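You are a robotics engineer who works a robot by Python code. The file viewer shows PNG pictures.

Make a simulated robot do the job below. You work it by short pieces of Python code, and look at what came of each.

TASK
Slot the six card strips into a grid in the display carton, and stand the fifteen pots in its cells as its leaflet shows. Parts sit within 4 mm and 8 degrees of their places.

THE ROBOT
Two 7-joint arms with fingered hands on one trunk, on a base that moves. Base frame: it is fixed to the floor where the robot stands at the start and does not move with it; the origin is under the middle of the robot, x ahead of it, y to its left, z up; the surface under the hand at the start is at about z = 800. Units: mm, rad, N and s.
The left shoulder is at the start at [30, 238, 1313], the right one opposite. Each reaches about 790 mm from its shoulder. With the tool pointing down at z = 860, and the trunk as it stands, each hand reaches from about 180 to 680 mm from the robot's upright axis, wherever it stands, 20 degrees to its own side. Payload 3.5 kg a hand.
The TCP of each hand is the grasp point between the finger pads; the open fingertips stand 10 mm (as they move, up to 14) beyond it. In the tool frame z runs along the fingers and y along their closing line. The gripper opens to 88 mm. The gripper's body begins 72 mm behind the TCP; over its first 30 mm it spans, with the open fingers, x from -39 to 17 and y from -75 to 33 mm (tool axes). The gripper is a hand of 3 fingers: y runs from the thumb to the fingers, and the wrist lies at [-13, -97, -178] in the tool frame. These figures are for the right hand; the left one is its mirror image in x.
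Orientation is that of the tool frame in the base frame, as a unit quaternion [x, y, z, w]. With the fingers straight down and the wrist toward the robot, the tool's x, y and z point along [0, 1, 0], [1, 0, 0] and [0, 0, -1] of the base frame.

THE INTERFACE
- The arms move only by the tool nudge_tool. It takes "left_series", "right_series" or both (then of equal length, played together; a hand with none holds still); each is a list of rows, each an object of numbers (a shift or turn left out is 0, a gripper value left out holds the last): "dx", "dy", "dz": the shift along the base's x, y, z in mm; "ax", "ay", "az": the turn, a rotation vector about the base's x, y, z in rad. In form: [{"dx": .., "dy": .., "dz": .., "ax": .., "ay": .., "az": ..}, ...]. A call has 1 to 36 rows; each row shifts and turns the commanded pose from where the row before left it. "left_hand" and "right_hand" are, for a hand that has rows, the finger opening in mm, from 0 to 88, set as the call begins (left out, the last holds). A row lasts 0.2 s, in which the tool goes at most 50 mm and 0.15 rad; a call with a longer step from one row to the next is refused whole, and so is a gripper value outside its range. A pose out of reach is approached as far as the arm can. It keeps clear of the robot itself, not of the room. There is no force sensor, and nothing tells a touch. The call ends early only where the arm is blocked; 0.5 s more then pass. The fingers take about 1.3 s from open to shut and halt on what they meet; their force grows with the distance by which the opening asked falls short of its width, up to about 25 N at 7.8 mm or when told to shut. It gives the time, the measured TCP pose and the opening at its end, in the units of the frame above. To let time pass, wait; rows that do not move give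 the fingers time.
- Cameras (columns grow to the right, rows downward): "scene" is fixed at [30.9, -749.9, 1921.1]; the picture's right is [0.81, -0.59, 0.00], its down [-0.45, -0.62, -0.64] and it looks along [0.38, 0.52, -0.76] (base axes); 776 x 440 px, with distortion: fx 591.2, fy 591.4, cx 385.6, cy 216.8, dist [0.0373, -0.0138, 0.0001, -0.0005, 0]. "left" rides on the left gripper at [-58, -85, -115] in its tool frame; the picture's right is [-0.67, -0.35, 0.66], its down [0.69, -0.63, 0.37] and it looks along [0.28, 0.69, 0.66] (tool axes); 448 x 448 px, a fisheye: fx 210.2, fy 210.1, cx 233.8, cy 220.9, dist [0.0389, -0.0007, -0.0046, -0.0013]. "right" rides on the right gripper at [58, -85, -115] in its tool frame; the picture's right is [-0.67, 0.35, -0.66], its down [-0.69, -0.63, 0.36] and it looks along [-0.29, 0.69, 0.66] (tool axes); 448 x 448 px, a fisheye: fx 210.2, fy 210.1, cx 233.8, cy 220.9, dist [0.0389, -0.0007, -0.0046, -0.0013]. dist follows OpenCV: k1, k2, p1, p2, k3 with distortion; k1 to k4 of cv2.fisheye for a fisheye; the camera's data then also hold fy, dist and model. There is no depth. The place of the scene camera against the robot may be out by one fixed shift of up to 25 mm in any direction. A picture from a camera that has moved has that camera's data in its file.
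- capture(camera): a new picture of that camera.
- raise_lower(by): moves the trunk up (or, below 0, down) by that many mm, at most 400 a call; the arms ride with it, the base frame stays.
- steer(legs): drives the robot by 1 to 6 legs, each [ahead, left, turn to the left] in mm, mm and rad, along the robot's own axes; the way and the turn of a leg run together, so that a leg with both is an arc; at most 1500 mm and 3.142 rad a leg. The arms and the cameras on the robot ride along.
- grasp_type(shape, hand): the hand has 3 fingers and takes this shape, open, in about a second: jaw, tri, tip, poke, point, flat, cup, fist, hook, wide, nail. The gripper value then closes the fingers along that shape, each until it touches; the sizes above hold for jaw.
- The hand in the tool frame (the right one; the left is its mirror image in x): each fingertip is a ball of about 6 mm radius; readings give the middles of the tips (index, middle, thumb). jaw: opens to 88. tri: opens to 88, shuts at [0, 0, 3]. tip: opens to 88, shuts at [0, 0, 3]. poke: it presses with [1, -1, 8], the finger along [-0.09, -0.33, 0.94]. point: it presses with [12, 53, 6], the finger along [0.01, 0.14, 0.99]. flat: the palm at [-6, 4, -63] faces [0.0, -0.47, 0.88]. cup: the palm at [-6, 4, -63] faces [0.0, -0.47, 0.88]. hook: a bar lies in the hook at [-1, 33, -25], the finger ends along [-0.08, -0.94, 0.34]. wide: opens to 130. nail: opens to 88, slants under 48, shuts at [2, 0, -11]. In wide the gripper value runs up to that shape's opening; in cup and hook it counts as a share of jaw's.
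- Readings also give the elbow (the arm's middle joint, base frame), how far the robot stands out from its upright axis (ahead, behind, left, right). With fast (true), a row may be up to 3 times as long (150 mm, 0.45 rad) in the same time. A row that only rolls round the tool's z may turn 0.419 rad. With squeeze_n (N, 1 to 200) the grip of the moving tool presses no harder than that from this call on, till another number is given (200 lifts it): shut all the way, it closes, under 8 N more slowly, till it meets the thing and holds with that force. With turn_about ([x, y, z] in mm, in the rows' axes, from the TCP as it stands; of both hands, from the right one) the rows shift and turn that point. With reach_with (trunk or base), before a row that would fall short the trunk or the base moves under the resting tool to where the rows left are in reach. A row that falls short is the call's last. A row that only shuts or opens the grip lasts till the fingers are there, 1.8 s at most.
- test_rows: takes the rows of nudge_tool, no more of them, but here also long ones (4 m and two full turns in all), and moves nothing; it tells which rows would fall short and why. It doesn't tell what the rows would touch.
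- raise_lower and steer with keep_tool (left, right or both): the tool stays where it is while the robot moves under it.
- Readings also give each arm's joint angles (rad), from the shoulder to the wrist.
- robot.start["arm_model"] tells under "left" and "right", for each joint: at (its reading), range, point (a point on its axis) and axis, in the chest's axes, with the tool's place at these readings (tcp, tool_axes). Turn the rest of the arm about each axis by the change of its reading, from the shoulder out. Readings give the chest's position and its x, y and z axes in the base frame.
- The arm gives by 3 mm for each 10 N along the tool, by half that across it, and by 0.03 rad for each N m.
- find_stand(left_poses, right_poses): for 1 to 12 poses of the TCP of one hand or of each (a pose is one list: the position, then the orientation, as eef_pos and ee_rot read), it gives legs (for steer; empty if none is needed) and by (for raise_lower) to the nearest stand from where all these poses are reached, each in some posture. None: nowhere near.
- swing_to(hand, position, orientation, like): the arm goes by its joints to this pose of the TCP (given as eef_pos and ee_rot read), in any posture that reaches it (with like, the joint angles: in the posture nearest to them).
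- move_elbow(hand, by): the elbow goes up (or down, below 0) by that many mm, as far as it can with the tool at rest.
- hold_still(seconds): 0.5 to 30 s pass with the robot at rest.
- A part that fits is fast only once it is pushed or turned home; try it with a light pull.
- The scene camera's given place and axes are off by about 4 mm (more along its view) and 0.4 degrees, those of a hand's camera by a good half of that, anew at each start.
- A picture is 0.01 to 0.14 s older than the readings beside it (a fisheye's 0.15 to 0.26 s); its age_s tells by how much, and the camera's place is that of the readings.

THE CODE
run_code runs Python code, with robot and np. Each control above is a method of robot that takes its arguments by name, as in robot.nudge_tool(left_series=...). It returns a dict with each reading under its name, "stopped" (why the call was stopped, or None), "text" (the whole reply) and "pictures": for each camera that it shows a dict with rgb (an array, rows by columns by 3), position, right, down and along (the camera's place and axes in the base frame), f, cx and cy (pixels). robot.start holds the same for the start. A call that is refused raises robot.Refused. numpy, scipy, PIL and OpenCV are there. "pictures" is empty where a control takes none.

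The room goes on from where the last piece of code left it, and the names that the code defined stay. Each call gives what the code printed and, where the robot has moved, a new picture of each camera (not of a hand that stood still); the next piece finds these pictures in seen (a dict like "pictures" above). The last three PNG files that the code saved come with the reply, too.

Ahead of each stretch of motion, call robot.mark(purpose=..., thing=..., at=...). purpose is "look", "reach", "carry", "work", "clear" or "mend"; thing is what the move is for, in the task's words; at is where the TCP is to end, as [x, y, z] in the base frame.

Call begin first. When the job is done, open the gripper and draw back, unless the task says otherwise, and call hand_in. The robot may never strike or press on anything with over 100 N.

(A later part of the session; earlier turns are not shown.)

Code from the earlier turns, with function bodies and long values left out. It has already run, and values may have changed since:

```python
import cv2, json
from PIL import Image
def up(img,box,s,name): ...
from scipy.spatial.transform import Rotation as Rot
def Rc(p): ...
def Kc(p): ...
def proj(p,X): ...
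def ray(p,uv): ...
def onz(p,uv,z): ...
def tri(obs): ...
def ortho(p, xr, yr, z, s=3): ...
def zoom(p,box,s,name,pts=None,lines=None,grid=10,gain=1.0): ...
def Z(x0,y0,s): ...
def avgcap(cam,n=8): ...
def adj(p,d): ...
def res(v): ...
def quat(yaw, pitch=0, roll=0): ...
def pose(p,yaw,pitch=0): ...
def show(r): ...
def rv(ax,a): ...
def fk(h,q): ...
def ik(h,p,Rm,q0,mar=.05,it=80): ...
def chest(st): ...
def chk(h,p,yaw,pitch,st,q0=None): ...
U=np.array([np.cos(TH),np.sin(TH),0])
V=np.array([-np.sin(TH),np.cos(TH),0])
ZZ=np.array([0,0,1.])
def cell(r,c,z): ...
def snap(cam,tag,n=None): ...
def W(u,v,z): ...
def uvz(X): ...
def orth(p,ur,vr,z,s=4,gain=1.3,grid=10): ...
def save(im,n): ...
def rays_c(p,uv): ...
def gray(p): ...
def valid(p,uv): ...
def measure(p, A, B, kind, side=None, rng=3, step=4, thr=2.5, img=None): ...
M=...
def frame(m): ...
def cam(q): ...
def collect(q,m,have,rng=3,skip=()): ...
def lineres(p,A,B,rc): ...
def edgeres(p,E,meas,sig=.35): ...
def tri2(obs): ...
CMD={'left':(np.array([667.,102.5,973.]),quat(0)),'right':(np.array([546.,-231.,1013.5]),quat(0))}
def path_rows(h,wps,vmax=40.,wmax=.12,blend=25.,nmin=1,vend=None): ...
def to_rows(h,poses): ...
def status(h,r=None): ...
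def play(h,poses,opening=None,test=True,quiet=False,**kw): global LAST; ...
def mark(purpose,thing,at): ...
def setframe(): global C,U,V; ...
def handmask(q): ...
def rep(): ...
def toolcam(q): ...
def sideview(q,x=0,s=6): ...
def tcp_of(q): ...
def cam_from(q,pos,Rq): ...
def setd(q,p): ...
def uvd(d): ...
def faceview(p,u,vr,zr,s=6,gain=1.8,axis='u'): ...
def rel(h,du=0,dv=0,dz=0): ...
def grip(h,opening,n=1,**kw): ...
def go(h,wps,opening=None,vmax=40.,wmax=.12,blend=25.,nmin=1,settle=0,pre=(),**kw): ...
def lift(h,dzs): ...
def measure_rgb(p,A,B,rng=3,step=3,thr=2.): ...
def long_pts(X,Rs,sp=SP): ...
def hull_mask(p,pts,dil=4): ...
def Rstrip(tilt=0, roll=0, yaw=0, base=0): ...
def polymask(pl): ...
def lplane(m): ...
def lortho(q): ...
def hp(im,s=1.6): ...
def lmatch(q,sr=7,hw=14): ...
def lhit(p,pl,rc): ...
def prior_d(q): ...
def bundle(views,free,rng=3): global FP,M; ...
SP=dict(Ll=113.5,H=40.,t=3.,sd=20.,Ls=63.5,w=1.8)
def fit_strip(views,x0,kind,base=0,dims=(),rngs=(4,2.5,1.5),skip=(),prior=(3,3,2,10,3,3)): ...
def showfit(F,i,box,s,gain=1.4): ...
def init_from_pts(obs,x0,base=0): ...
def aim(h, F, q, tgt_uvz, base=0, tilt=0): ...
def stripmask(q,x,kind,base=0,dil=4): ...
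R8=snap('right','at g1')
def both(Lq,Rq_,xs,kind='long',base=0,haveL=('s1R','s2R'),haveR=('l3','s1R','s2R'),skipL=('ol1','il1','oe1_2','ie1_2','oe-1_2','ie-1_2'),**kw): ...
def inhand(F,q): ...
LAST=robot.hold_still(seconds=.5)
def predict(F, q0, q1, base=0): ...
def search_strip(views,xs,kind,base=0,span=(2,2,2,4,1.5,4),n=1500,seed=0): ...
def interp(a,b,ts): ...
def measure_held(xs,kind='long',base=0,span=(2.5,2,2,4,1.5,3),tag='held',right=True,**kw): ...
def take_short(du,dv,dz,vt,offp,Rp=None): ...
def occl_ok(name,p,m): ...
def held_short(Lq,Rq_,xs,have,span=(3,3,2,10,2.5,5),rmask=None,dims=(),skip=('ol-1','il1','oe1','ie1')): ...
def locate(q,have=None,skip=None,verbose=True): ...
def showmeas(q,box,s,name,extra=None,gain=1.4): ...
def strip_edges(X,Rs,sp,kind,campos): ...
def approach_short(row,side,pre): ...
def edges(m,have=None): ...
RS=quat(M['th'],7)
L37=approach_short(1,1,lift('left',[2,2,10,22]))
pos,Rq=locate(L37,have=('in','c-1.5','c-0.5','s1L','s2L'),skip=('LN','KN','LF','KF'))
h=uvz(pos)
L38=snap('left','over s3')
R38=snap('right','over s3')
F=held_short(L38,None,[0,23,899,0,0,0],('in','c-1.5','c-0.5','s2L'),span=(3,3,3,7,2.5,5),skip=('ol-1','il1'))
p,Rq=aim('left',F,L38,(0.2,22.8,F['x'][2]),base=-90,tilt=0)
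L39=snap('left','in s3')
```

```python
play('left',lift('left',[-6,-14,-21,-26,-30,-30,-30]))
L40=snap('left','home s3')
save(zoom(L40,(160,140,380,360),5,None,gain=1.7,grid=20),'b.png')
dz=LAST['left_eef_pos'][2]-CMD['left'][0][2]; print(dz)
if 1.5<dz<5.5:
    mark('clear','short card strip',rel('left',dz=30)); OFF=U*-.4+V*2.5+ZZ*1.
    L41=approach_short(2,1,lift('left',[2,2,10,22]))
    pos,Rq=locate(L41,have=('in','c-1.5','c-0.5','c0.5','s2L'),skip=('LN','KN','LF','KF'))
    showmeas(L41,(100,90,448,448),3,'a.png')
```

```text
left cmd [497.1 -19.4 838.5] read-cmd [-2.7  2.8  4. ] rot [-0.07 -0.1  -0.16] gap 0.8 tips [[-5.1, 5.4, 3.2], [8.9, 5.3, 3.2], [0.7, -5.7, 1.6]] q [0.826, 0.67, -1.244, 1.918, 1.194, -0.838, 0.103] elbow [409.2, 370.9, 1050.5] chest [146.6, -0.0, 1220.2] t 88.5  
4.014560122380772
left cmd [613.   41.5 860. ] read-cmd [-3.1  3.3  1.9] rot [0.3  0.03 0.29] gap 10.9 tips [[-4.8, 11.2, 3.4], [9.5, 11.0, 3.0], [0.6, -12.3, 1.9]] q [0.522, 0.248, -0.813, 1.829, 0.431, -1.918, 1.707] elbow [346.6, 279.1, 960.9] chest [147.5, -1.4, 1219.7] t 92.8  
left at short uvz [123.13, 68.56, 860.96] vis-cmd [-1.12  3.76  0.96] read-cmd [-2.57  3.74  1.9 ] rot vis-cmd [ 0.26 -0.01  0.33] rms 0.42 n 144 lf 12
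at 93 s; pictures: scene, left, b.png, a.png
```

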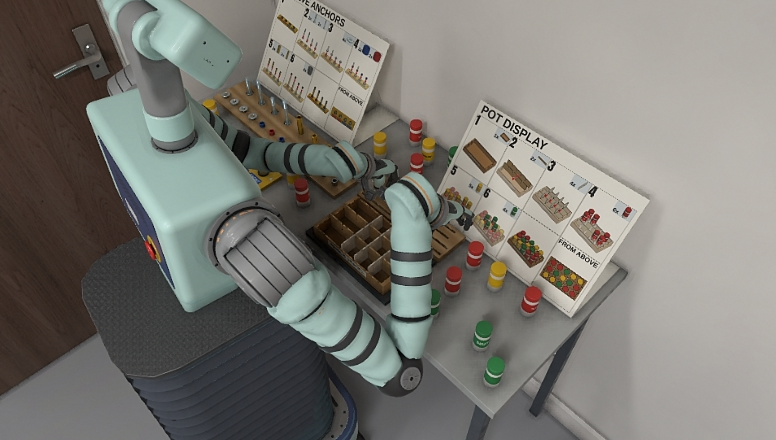

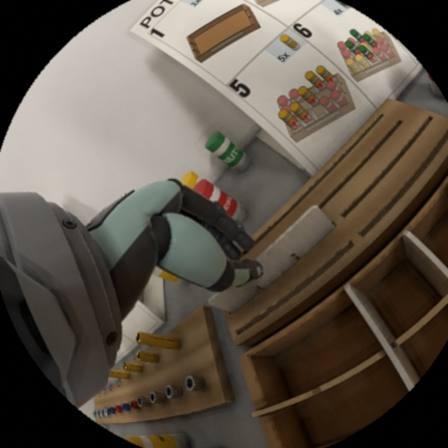

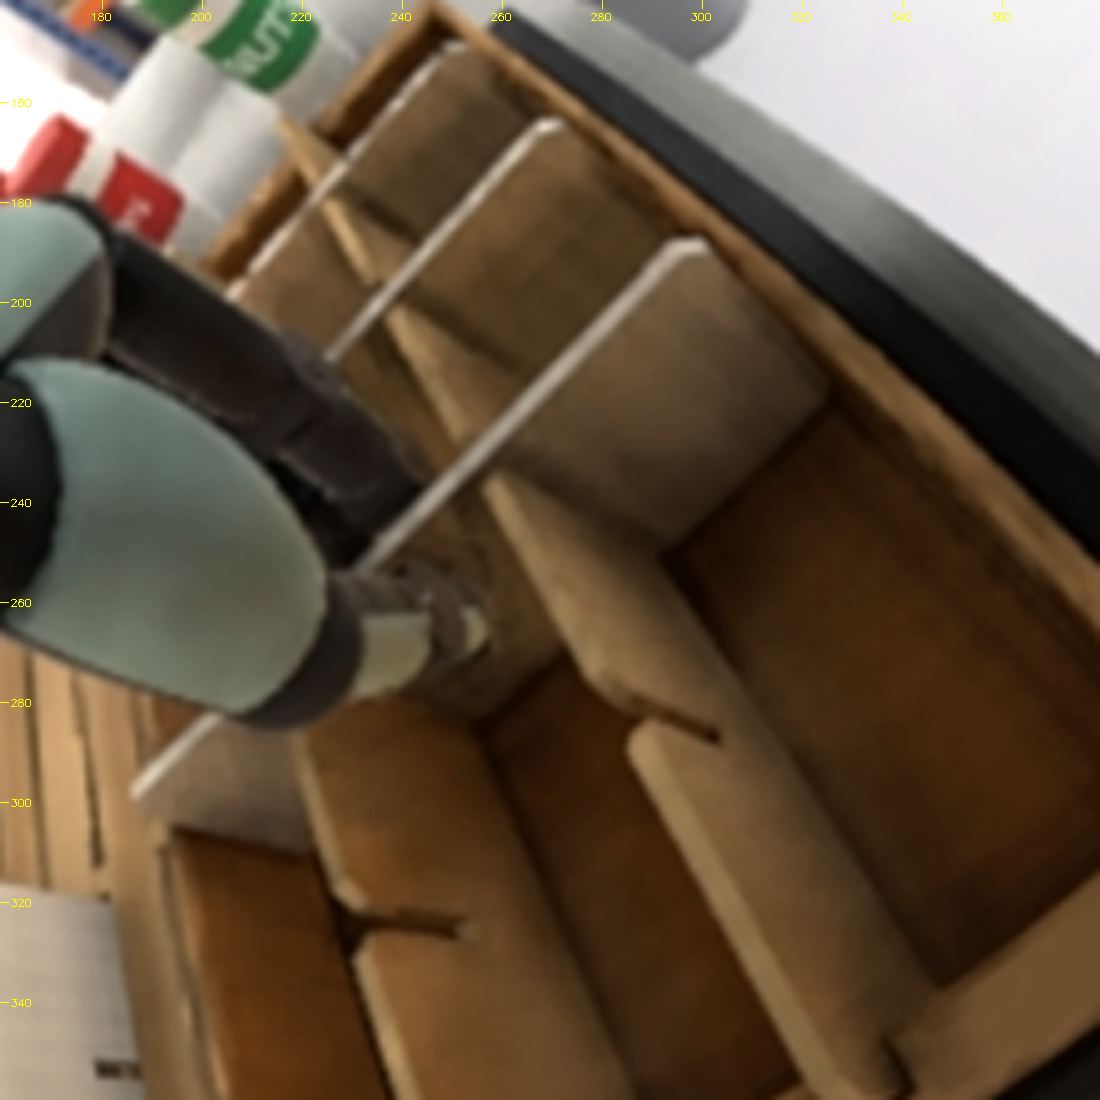

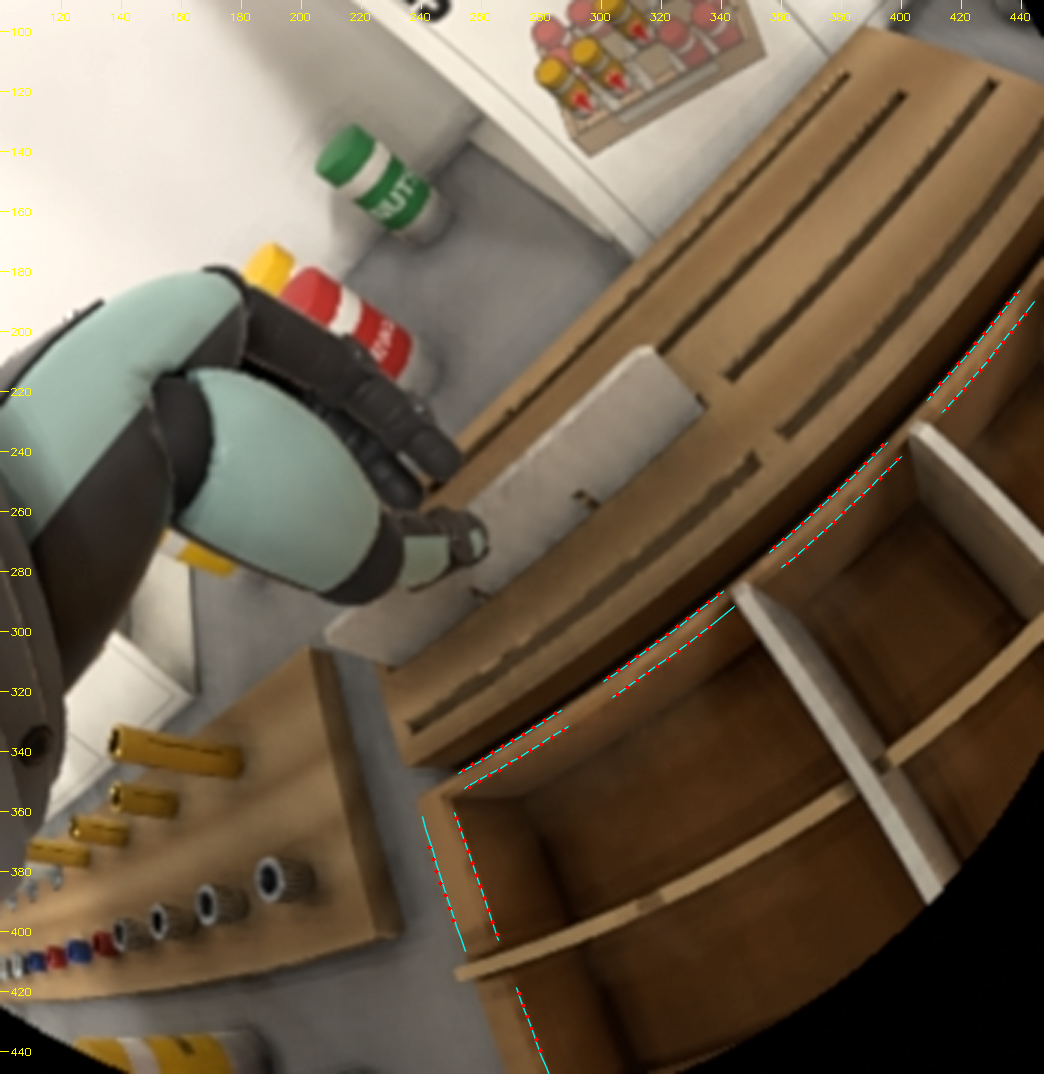

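```python
h=uvz(pos)
take_short(M['u2']-.6-h[0],.5,M['zs']-7.5-h[2],66.9,U*(-1.6+2)+V*(1-3)+ZZ*(-9.8))
L42=snap('left','over s4'); R42=snap('right','over s4')
F=held_short(L42,None,[0,67,899,0,0,0],('in','c-1.5','c-0.5','c0.5'),span=(3,3,3,7,2.5,5),skip=('ol-1','il1'))
save(showfit(F,0,(170,170,350,330),7),'a.png'); showmeas(L42,(160,130,448,420),4,'c.png');
save(orth(cam(L42),(-70,70),(0,130),850.5,s=7,gain=1.7),'b.png')
```

```text
left cmd [613.5  42.  836.4] read-cmd [-2.2  2.8  3.3] rot [0.3  0.03 0.29] gap 0.3 tips [[-6.3, 4.8, 3.9], [8.7, 5.1, 2.8], [0.1, -5.7, 1.9]] q [0.515, 0.262, -0.852, 1.773, 0.382, -1.831, 1.714] elbow [343.6, 283.5, 957.7] chest [147.5, -1.3, 1219.7] t 95.3  
left cmd [490.3  24.3 889.2] read-cmd [-1.7  2.2  1. ] rot [0.1  0.06 0.36] gap 0.3 tips [[-6.3, 4.6, 4.4], [8.3, 4.1, 2.7], [-1.0, -7.9, 3.1]] q [0.735, 0.806, -1.054, 2.11, 1.337, -1.004, 0.112] elbow [382.3, 417.3, 1061.4] chest [147.2, -0.0, 1219.3] t 99.8  
left over s4 uvz [-2.74, 66.92, 890.43] vis-cmd [-3.14  2.02  1.23] read-cmd [-1.39  2.44  1.  ] rot vis-cmd [ 0.41 -0.02  0.46] rms 0.88 n 113 lf 0
search [-2.66, 67.83, 898.01, -3.37, -2.23, 2.81]
strip u,v,z,tilt,roll,yaw [-2.34, 68.36, 898.66, -4.0, -3.06, 2.13] sd [0.17, 0.5, 0.45, 0.31, 0.38, 0.31] rms 0.23
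  bottom ends [[58.5, 67.5, 852.3], [-67.8, 63.3, 859.4]]
in hand (array([ 0.41, -0.48, -8.34]), array([ 2.62, -3.12,  1.67]))
  slot mouths [[17.3, 66.1, 854.6], [-26.6, 64.6, 857.0]]
at 100 s; pictures: scene, left, a.png, c.png, b.png
```

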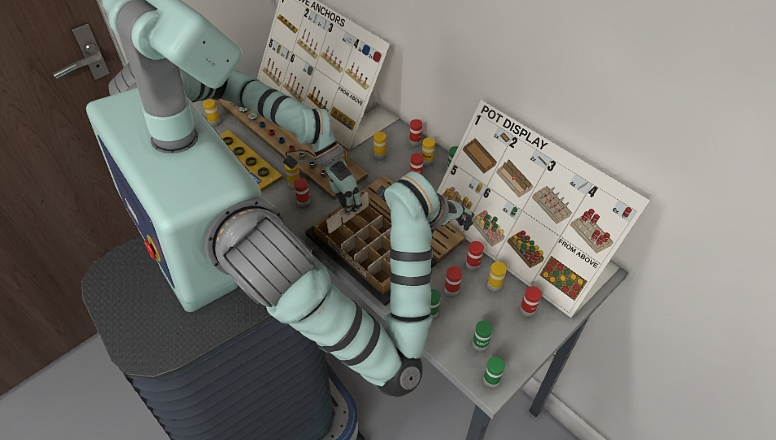

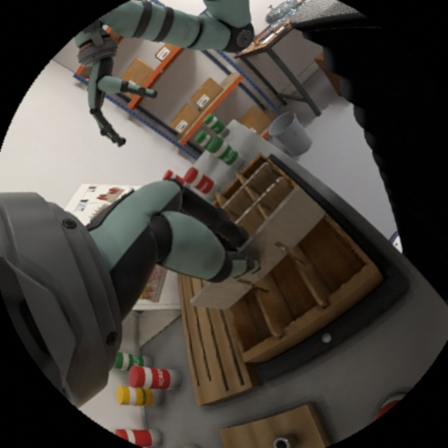

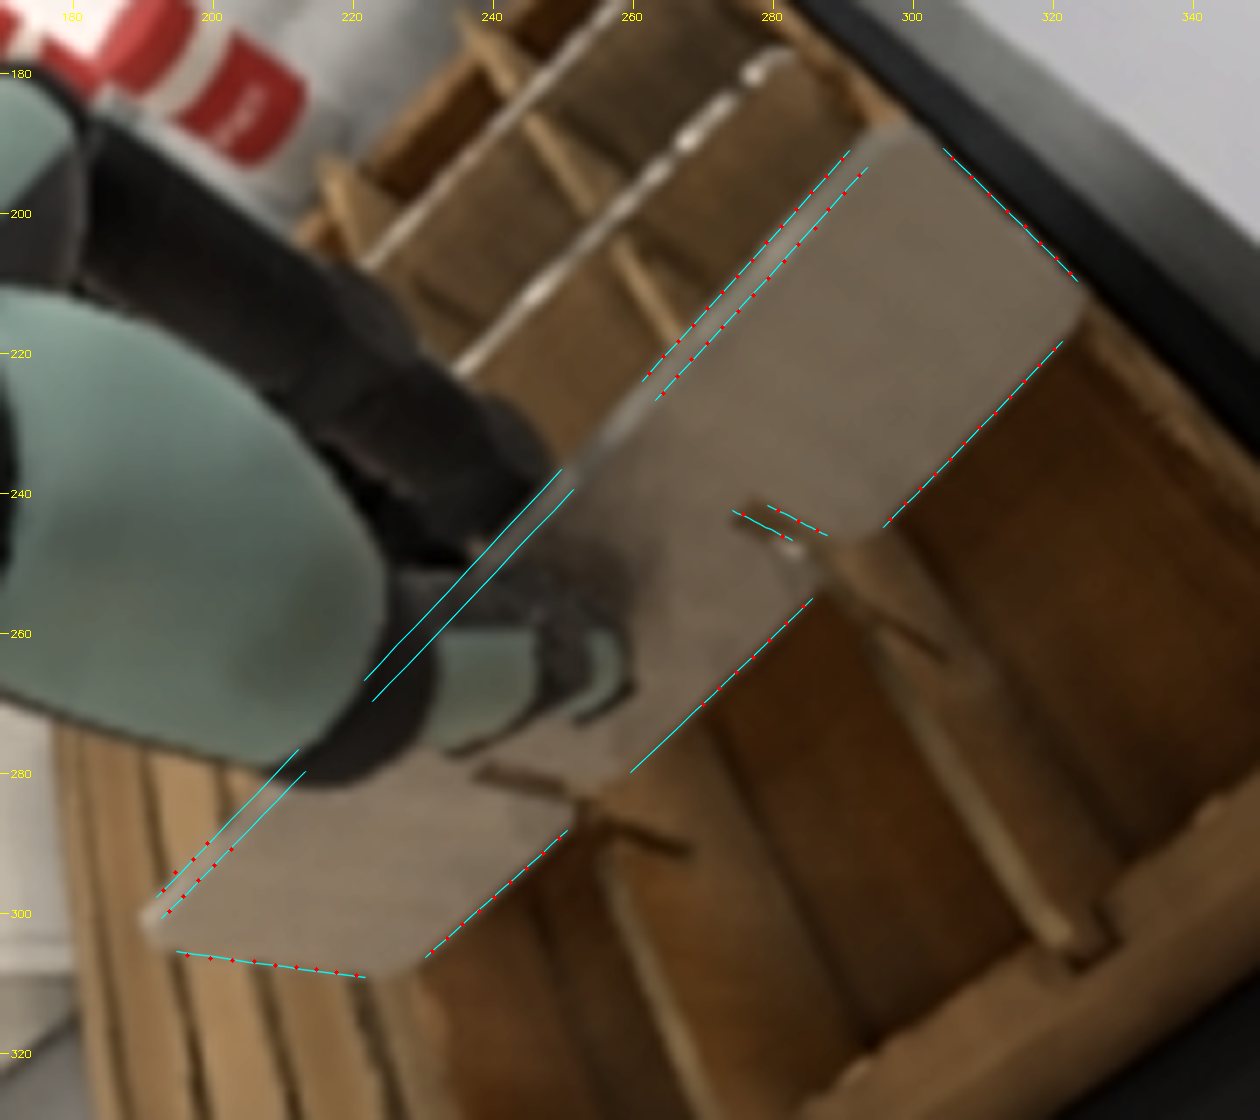

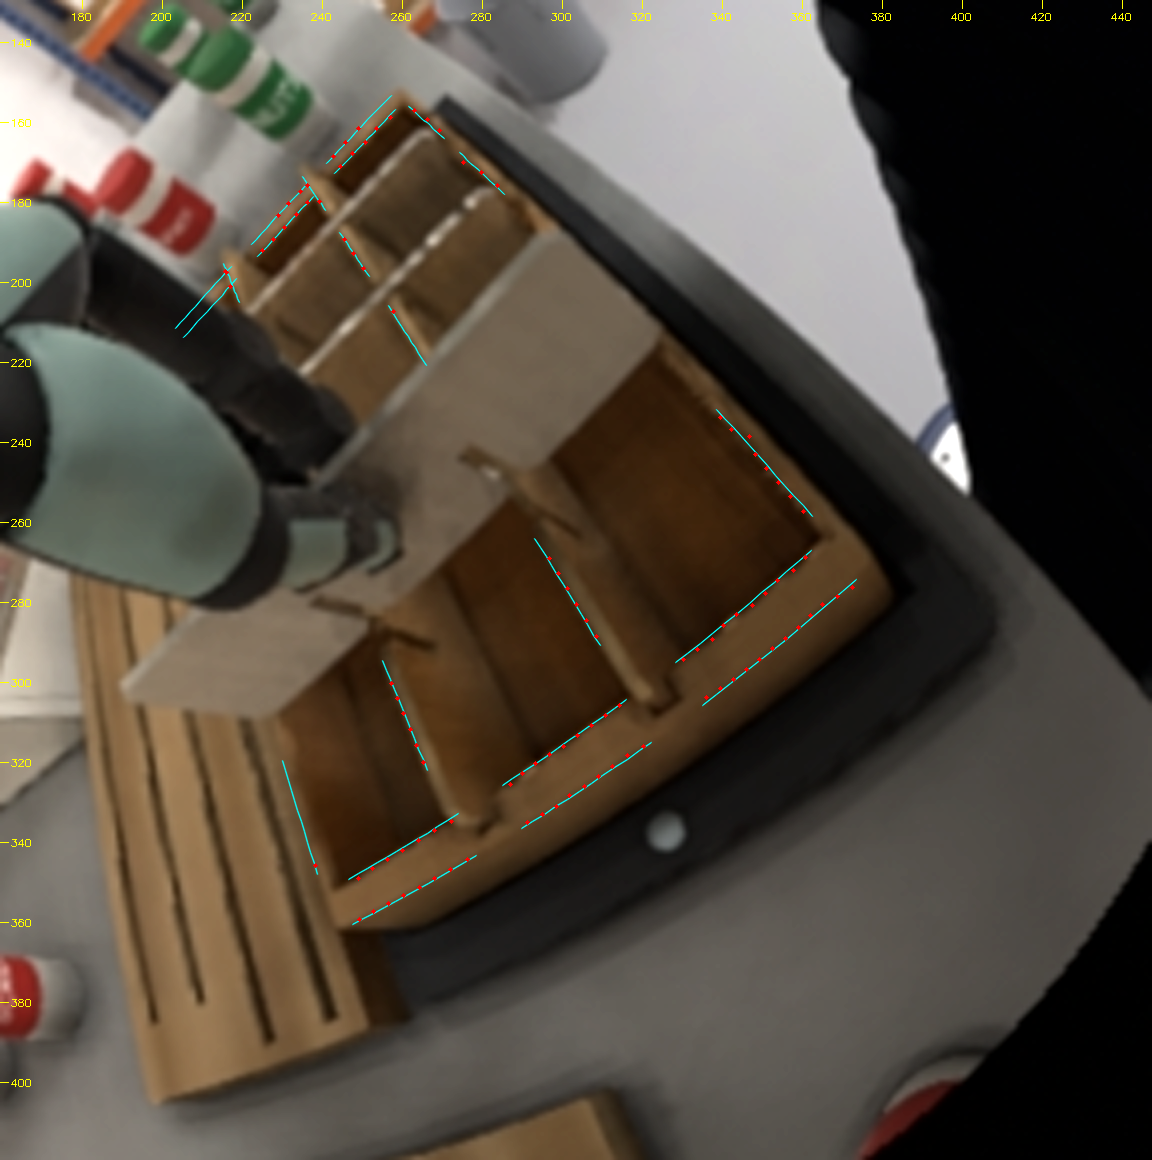

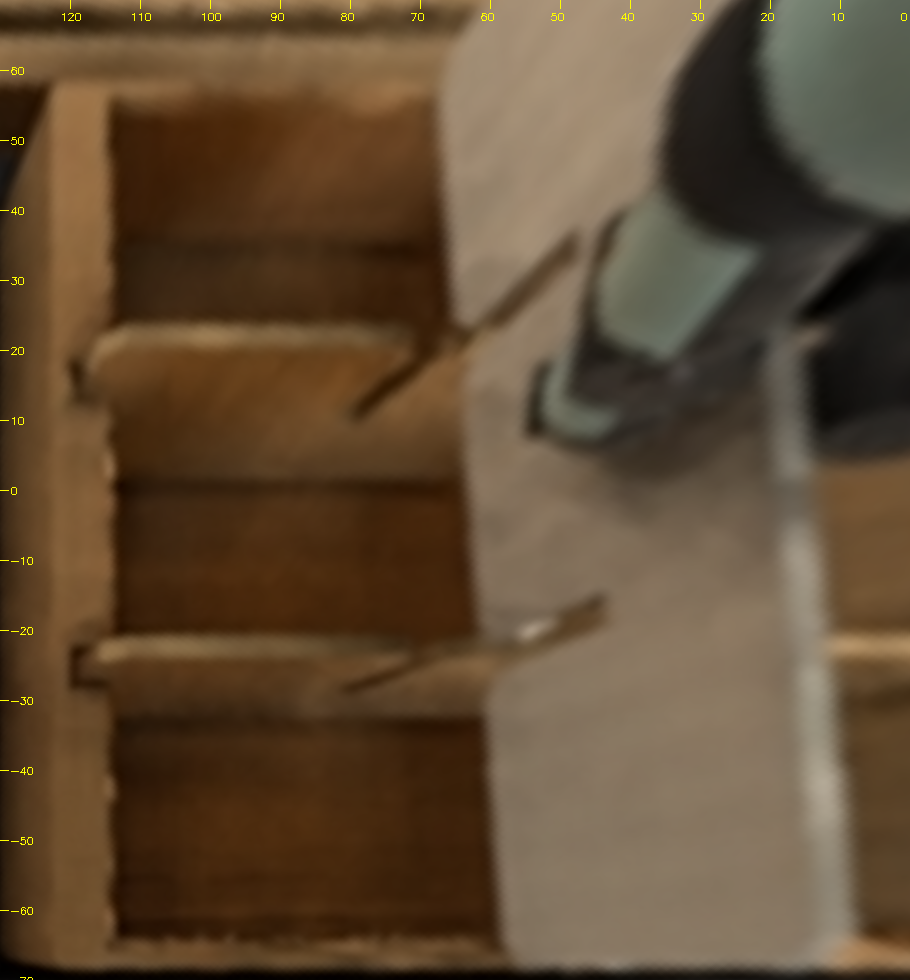

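```python
import inspect
p,Rq=aim('left',F,L42,(0.2,66.8,853.5+SP['H']),base=-90)
print(p,CMD['left'][0],SP)
mark('carry','short card strip',p)
play('left',interp(CMD['left'],(p,Rq),[.45,1])+[(p,Rq)]*3)
L43=snap('left','L43'); F=held_short(L43,None,[0,66.8,896.5,0,0,0],('in','c-1.5','c-0.5','c0.5'),span=(2,2.5,2.5,4,2,3),skip=('ol-1','il1'))
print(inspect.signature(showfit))
```

```text
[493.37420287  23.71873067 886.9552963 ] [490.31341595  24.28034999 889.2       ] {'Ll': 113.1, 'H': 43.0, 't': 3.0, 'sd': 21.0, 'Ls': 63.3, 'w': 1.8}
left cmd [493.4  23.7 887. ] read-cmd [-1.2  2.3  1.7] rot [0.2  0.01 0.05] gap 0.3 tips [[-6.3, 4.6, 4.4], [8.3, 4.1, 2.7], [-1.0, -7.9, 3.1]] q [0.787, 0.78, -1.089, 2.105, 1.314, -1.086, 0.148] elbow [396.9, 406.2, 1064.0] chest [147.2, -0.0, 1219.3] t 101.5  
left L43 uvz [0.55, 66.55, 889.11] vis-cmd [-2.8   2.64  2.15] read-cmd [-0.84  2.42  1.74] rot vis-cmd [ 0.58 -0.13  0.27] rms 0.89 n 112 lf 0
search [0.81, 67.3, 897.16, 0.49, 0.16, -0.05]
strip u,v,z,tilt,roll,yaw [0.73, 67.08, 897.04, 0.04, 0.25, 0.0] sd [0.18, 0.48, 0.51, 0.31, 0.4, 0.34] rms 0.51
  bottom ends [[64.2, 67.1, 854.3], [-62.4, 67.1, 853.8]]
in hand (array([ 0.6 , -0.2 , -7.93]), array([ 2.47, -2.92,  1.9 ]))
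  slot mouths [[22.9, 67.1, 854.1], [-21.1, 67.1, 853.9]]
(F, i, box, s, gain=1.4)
at 102 s; pictures: scene, left
```

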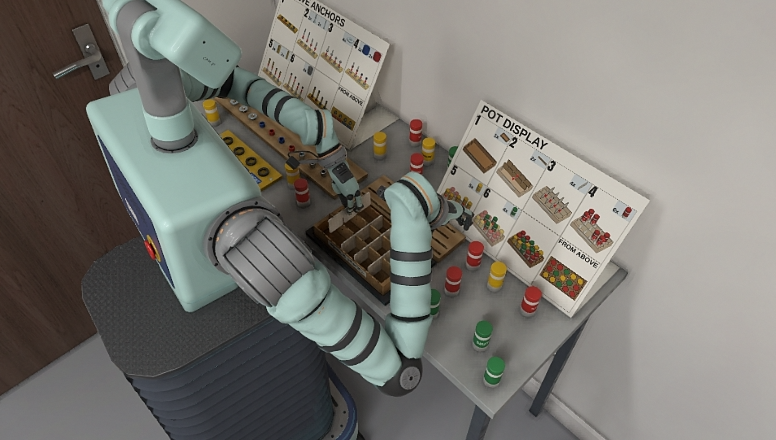

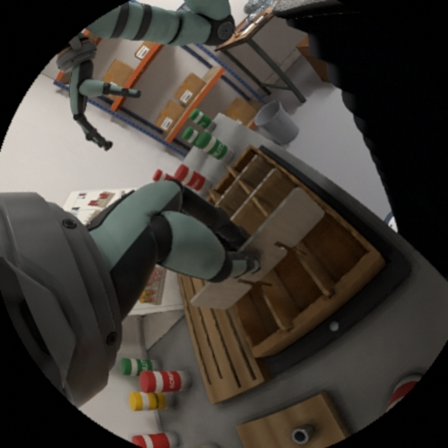

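```python
p=rel('left',-.6,-.2,0); Rq=CMD['left'][1]
mark('carry','short card strip',p-ZZ*20)
play('left',[(p-ZZ*d,Rq) for d in (1.5,4,7,11,15,20,20,20,20)])
L44=snap('left','L44'); F=held_short(L44,None,[0.1,66.9,877,0,0,0],('in','c-1.5','c-0.5','c0.5'),span=(2,2.5,3,4,2,3),skip=('ol-1','il1'))
zoom(L44,(170,130,400,380),4,'a.png',gain=1.5)
```

```text
left cmd [492.8  23.4 867. ] read-cmd [-2.8  0.7  2.8] rot [0.2  0.12 0.05] gap 0.3 tips [[-6.3, 5.0, 2.9], [8.3, 4.1, 2.7], [-0.9, -5.9, 2.1]] q [0.75, 0.763, -1.105, 2.068, 1.274, -1.051, 0.106] elbow [386.6, 402.4, 1052.3] chest [147.2, -0.1, 1219.3] t 103.4  
left L44 uvz [-0.16, 65.44, 867.36] vis-cmd [-2.92  1.72  0.4 ] read-cmd [-2.69  1.05  2.84] rot vis-cmd [ 0.24 -0.12  0.04] rms 0.96 n 108 lf 0
search [0.11, 65.75, 875.97, 0.2, -1.24, 2.19]
strip u,v,z,tilt,roll,yaw [0.25, 65.6, 876.01, 0.23, -1.19, 2.07] sd [0.22, 0.56, 0.55, 0.35, 0.44, 0.41] rms 0.71
  bottom ends [[62.6, 68.1, 831.7], [-63.9, 63.5, 834.3]]
in hand (array([ 0.89,  0.24, -8.62]), array([ 2.94, -4.37,  4.16]))
  slot mouths [[21.3, 66.6, 832.6], [-22.6, 65.0, 833.5]]
at 103 s; pictures: scene, left, a.png
```

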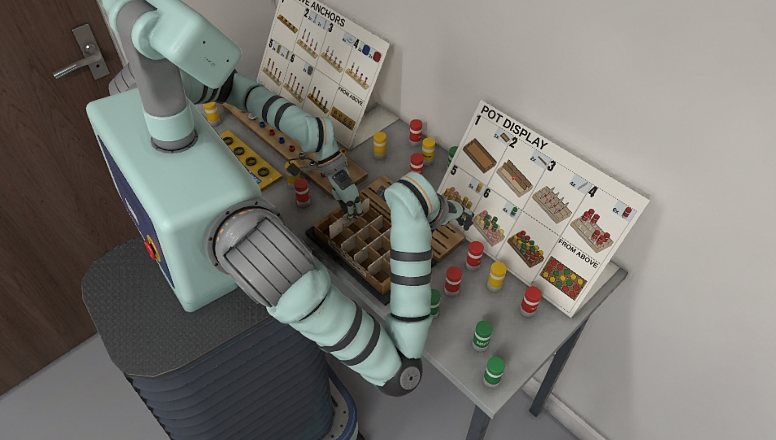

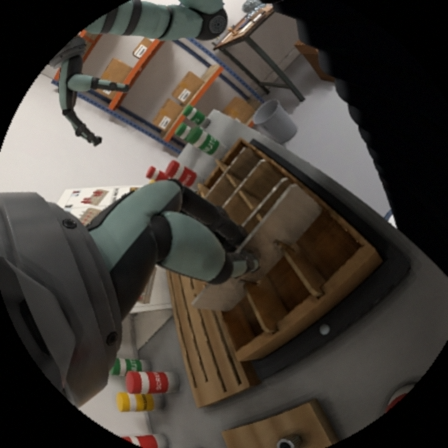

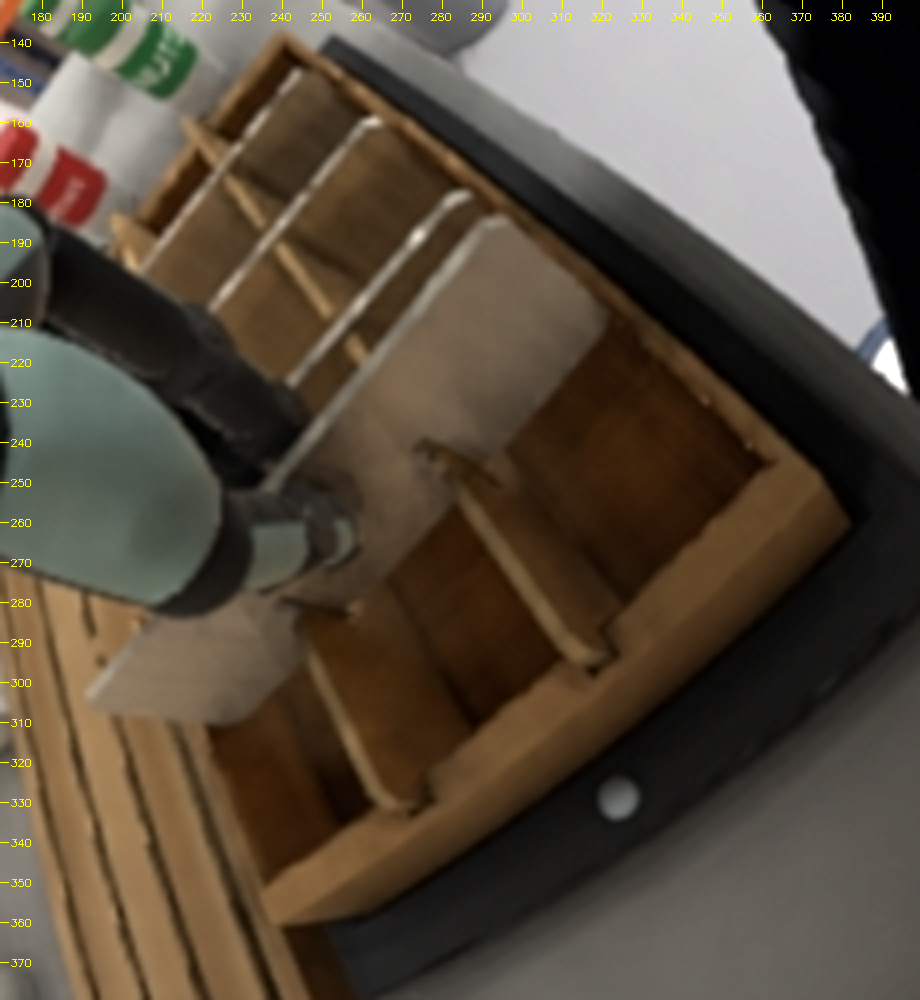

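```python
mark('work','short card strip',rel('left',dz=-29))
play('left',lift('left',[-5,-12,-19,-25,-29,-29,-29,-29]))
L45=snap('left','L45'); F=held_short(L45,None,[0.1,66.4,851,0,0,0],('in','c-1.5','c-0.5','c0.5'),span=(2,2.5,3,4,2,3),skip=('ol-1','il1'))
zoom(L45,(170,110,400,380),4,'a.png',gain=1.5)
```

```text
left cmd [492.8  23.4 838. ] read-cmd [-2.9  0.8  3.5] rot [0.09 0.   0.05] gap 0.3 tips [[-4.4, 4.4, 3.4], [10.3, 3.9, 2.6], [-0.5, -6.7, 1.3]] q [0.71, 0.737, -1.126, 2.0, 1.237, -0.997, 0.035] elbow [378.9, 398.7, 1042.1] chest [146.4, -0.8, 1219.9] t 105.1  
left L45 uvz [-0.74, 66.13, 841.61] vis-cmd [-3.49  2.41  3.65] read-cmd [-2.77  1.16  3.54] rot vis-cmd [ 0.28 -0.32  0.46] rms 34.14 n 115 lf 1
search [0.31, 66.6, 850.62, 0.35, -0.76, 2.94]
strip u,v,z,tilt,roll,yaw [-0.08, 66.9, 851.17, 0.09, -0.21, 3.13] sd [0.19, 0.53, 0.53, 0.44, 0.4, 0.38] rms 0.58
  bottom ends [[63.0, 70.4, 807.9], [-63.4, 63.5, 808.4]]
in hand (array([ 1.2 , -0.34, -9.53]), array([ 2.8 , -3.58,  4.81]))
  slot mouths [[21.7, 68.2, 808.1], [-22.2, 65.8, 808.2]]
at 105 s; pictures: scene, left, a.png
```

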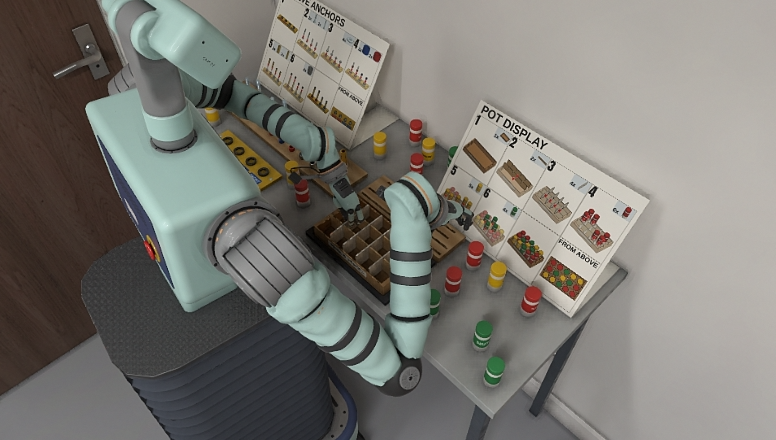

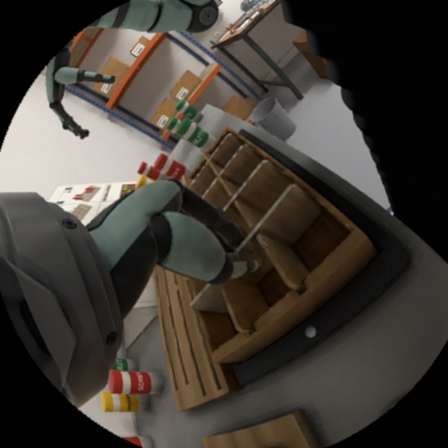

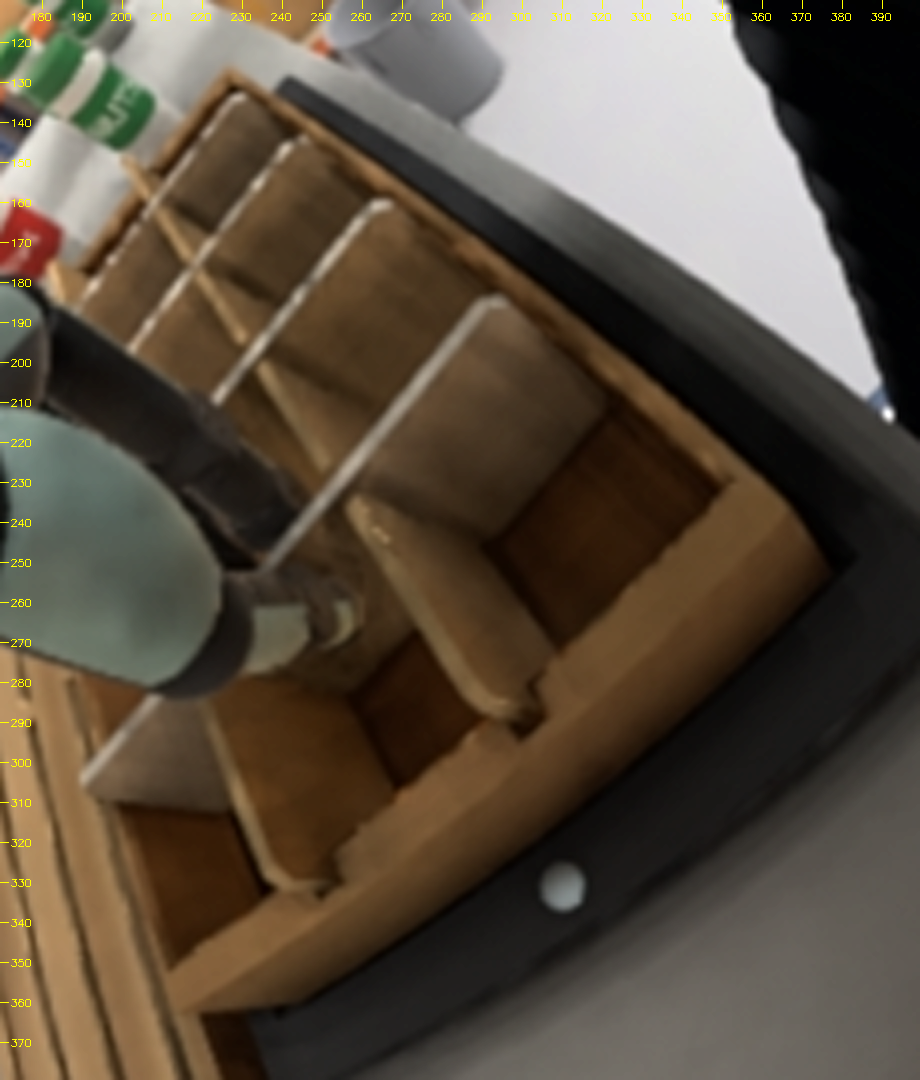

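```python
_lm=lmatch
def lmatch0(q):
    r=_lm(q)
    if len(r[0])<4: return (r[0][:0],r[1][:0])
    return r
lmatch=lmatch0
F=held_short(L45,None,[0.1,66.4,851,0,0,0],('in','c-1.5','c-0.5','c0.5'),span=(2,2.5,3,4,2,3),skip=('ol-1','il1'))
def gridover(q,z=850.5,s=4,ur=(-85,85),vr=(-125,125),gain=1.5,lines=True):
    p=cam(q); im=orth(p,ur,vr,z,s,gain).copy()
    T=lambda u,v:(int(round((vr[1]-v)*s)),int(round((ur[1]-u)*s)))
    if lines:
        for v in(-65,-21,23,67):
            for u in range(-64,65,8): cv2.circle(im,T(u,v),1,(0,255,255),-1)
        for u in(-22,22):
            for v in range(-112,113,8): cv2.circle(im,T(u,v),1,(0,255,255),-1)
    return im
Image.fromarray(gridover(L45)).save('a.png')
Sx=snap('scene','Sx')
Image.fromarray(gridover(Sx)).save('b.png')
```

```text
left L45 uvz [-0.74, 66.15, 841.64] vis-cmd [-3.49  2.43  3.69] read-cmd [-2.77  1.16  3.54] rot vis-cmd [ 0.34 -0.25  0.44] rms 1.26 n 112 lf 0
search [0.22, 68.85, 853.02, -0.52, -1.98, 1.97]
strip u,v,z,tilt,roll,yaw [-0.04, 67.15, 851.45, -0.01, -0.43, 2.96] sd [0.19, 0.56, 0.56, 0.45, 0.41, 0.39] rms 0.59
  bottom ends [[62.9, 70.4, 808.0], [-63.6, 63.9, 808.9]]
in hand (array([ 1.24, -0.57, -9.79]), array([ 2.63, -3.72,  4.67]))
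  slot mouths [[21.6, 68.3, 808.3], [-22.3, 66.0, 808.6]]
at 105 s; pictures: a.png, b.png
```

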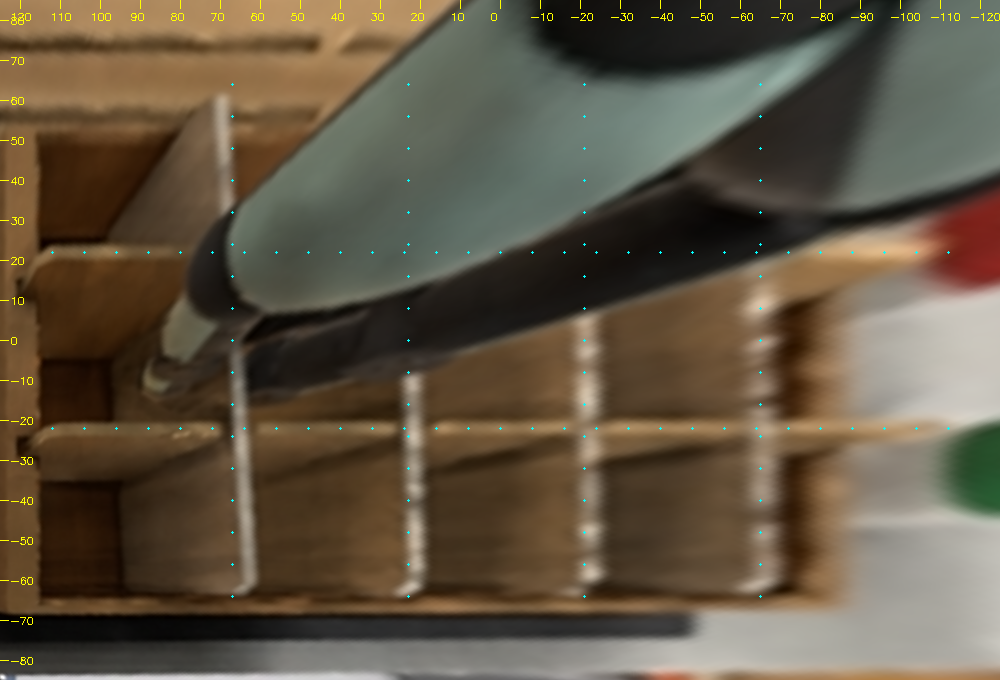

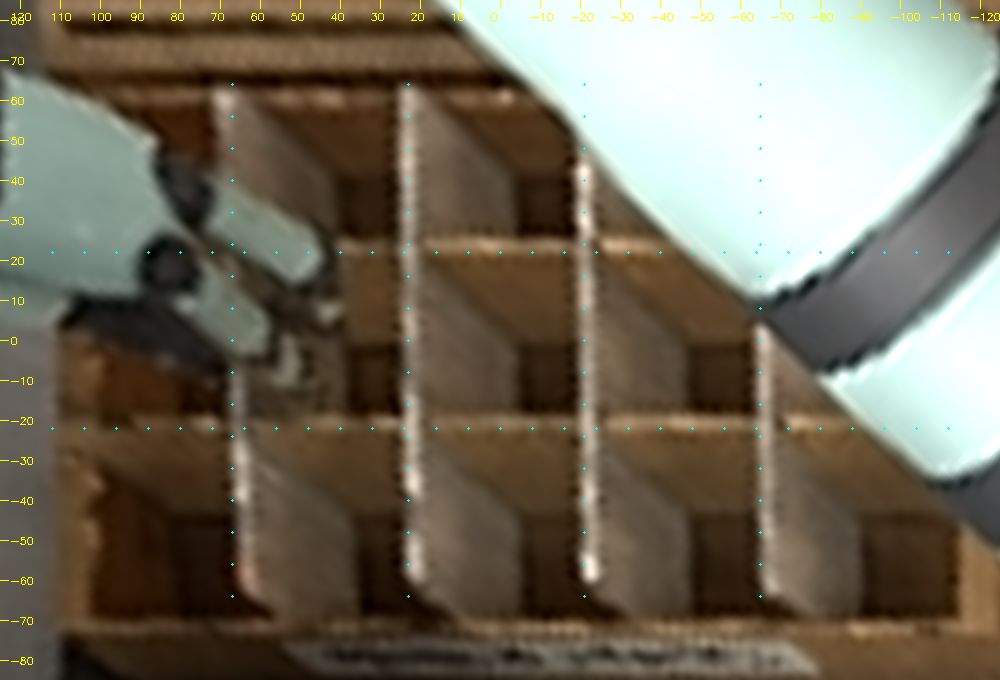

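```python
p0,R0_=CMD['left']; dR=Rot.from_rotvec([0,0,np.radians(-2.6)])
p=p0+V*.4+ZZ*1.2
mark('work','short card strip',p)
play('left',interp(CMD['left'],(p,dR*R0_),[.5,1,1,1,1]))
L46=snap('left','L46'); F=held_short(L46,None,[0.1,66.6,851,0,0,1],('in','c-1.5','c-0.5','c0.5'),span=(2,2.5,3,4,2,3),skip=('ol-1','il1'))
Image.fromarray(gridover(L46)).save('a.png')
Sx=snap('scene','Sx')
Image.fromarray(gridover(Sx)).save('b.png')
```

```text
left cmd [492.8  23.8 839.2] read-cmd [-2.8  0.4  2.4] rot [0.03 0.06 0.46] gap 0.3 tips [[-4.4, 4.4, 3.4], [10.5, 2.8, 1.9], [-0.5, -6.7, 1.3]] q [0.728, 0.74, -1.136, 1.986, 1.286, -0.983, -0.028] elbow [386.3, 400.8, 1047.6] chest [146.4, -1.0, 1219.9] t 106.2  
left L46 uvz [-0.47, 65.92, 841.39] vis-cmd [-3.22  1.8   2.23] read-cmd [-2.67  0.75  2.44] rot vis-cmd [ 0.16 -0.17  0.8 ] rms 1.26 n 113 lf 0
search [1.08, 66.73, 850.77, 0.17, -0.45, 3.03]
strip u,v,z,tilt,roll,yaw [2.22, 67.11, 851.08, 0.04, -1.67, 1.81] sd [0.2, 0.66, 0.64, 0.46, 0.45, 0.43] rms 0.80
  bottom ends [[64.2, 69.1, 806.3], [-62.3, 65.1, 809.9]]
in hand (array([ 3.15, -0.9 , -9.59]), array([ 2.75, -4.88,  5.76]))
  slot mouths [[23.0, 67.8, 807.5], [-21.0, 66.4, 808.7]]
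at 106 s; pictures: scene, a.png, b.png
```

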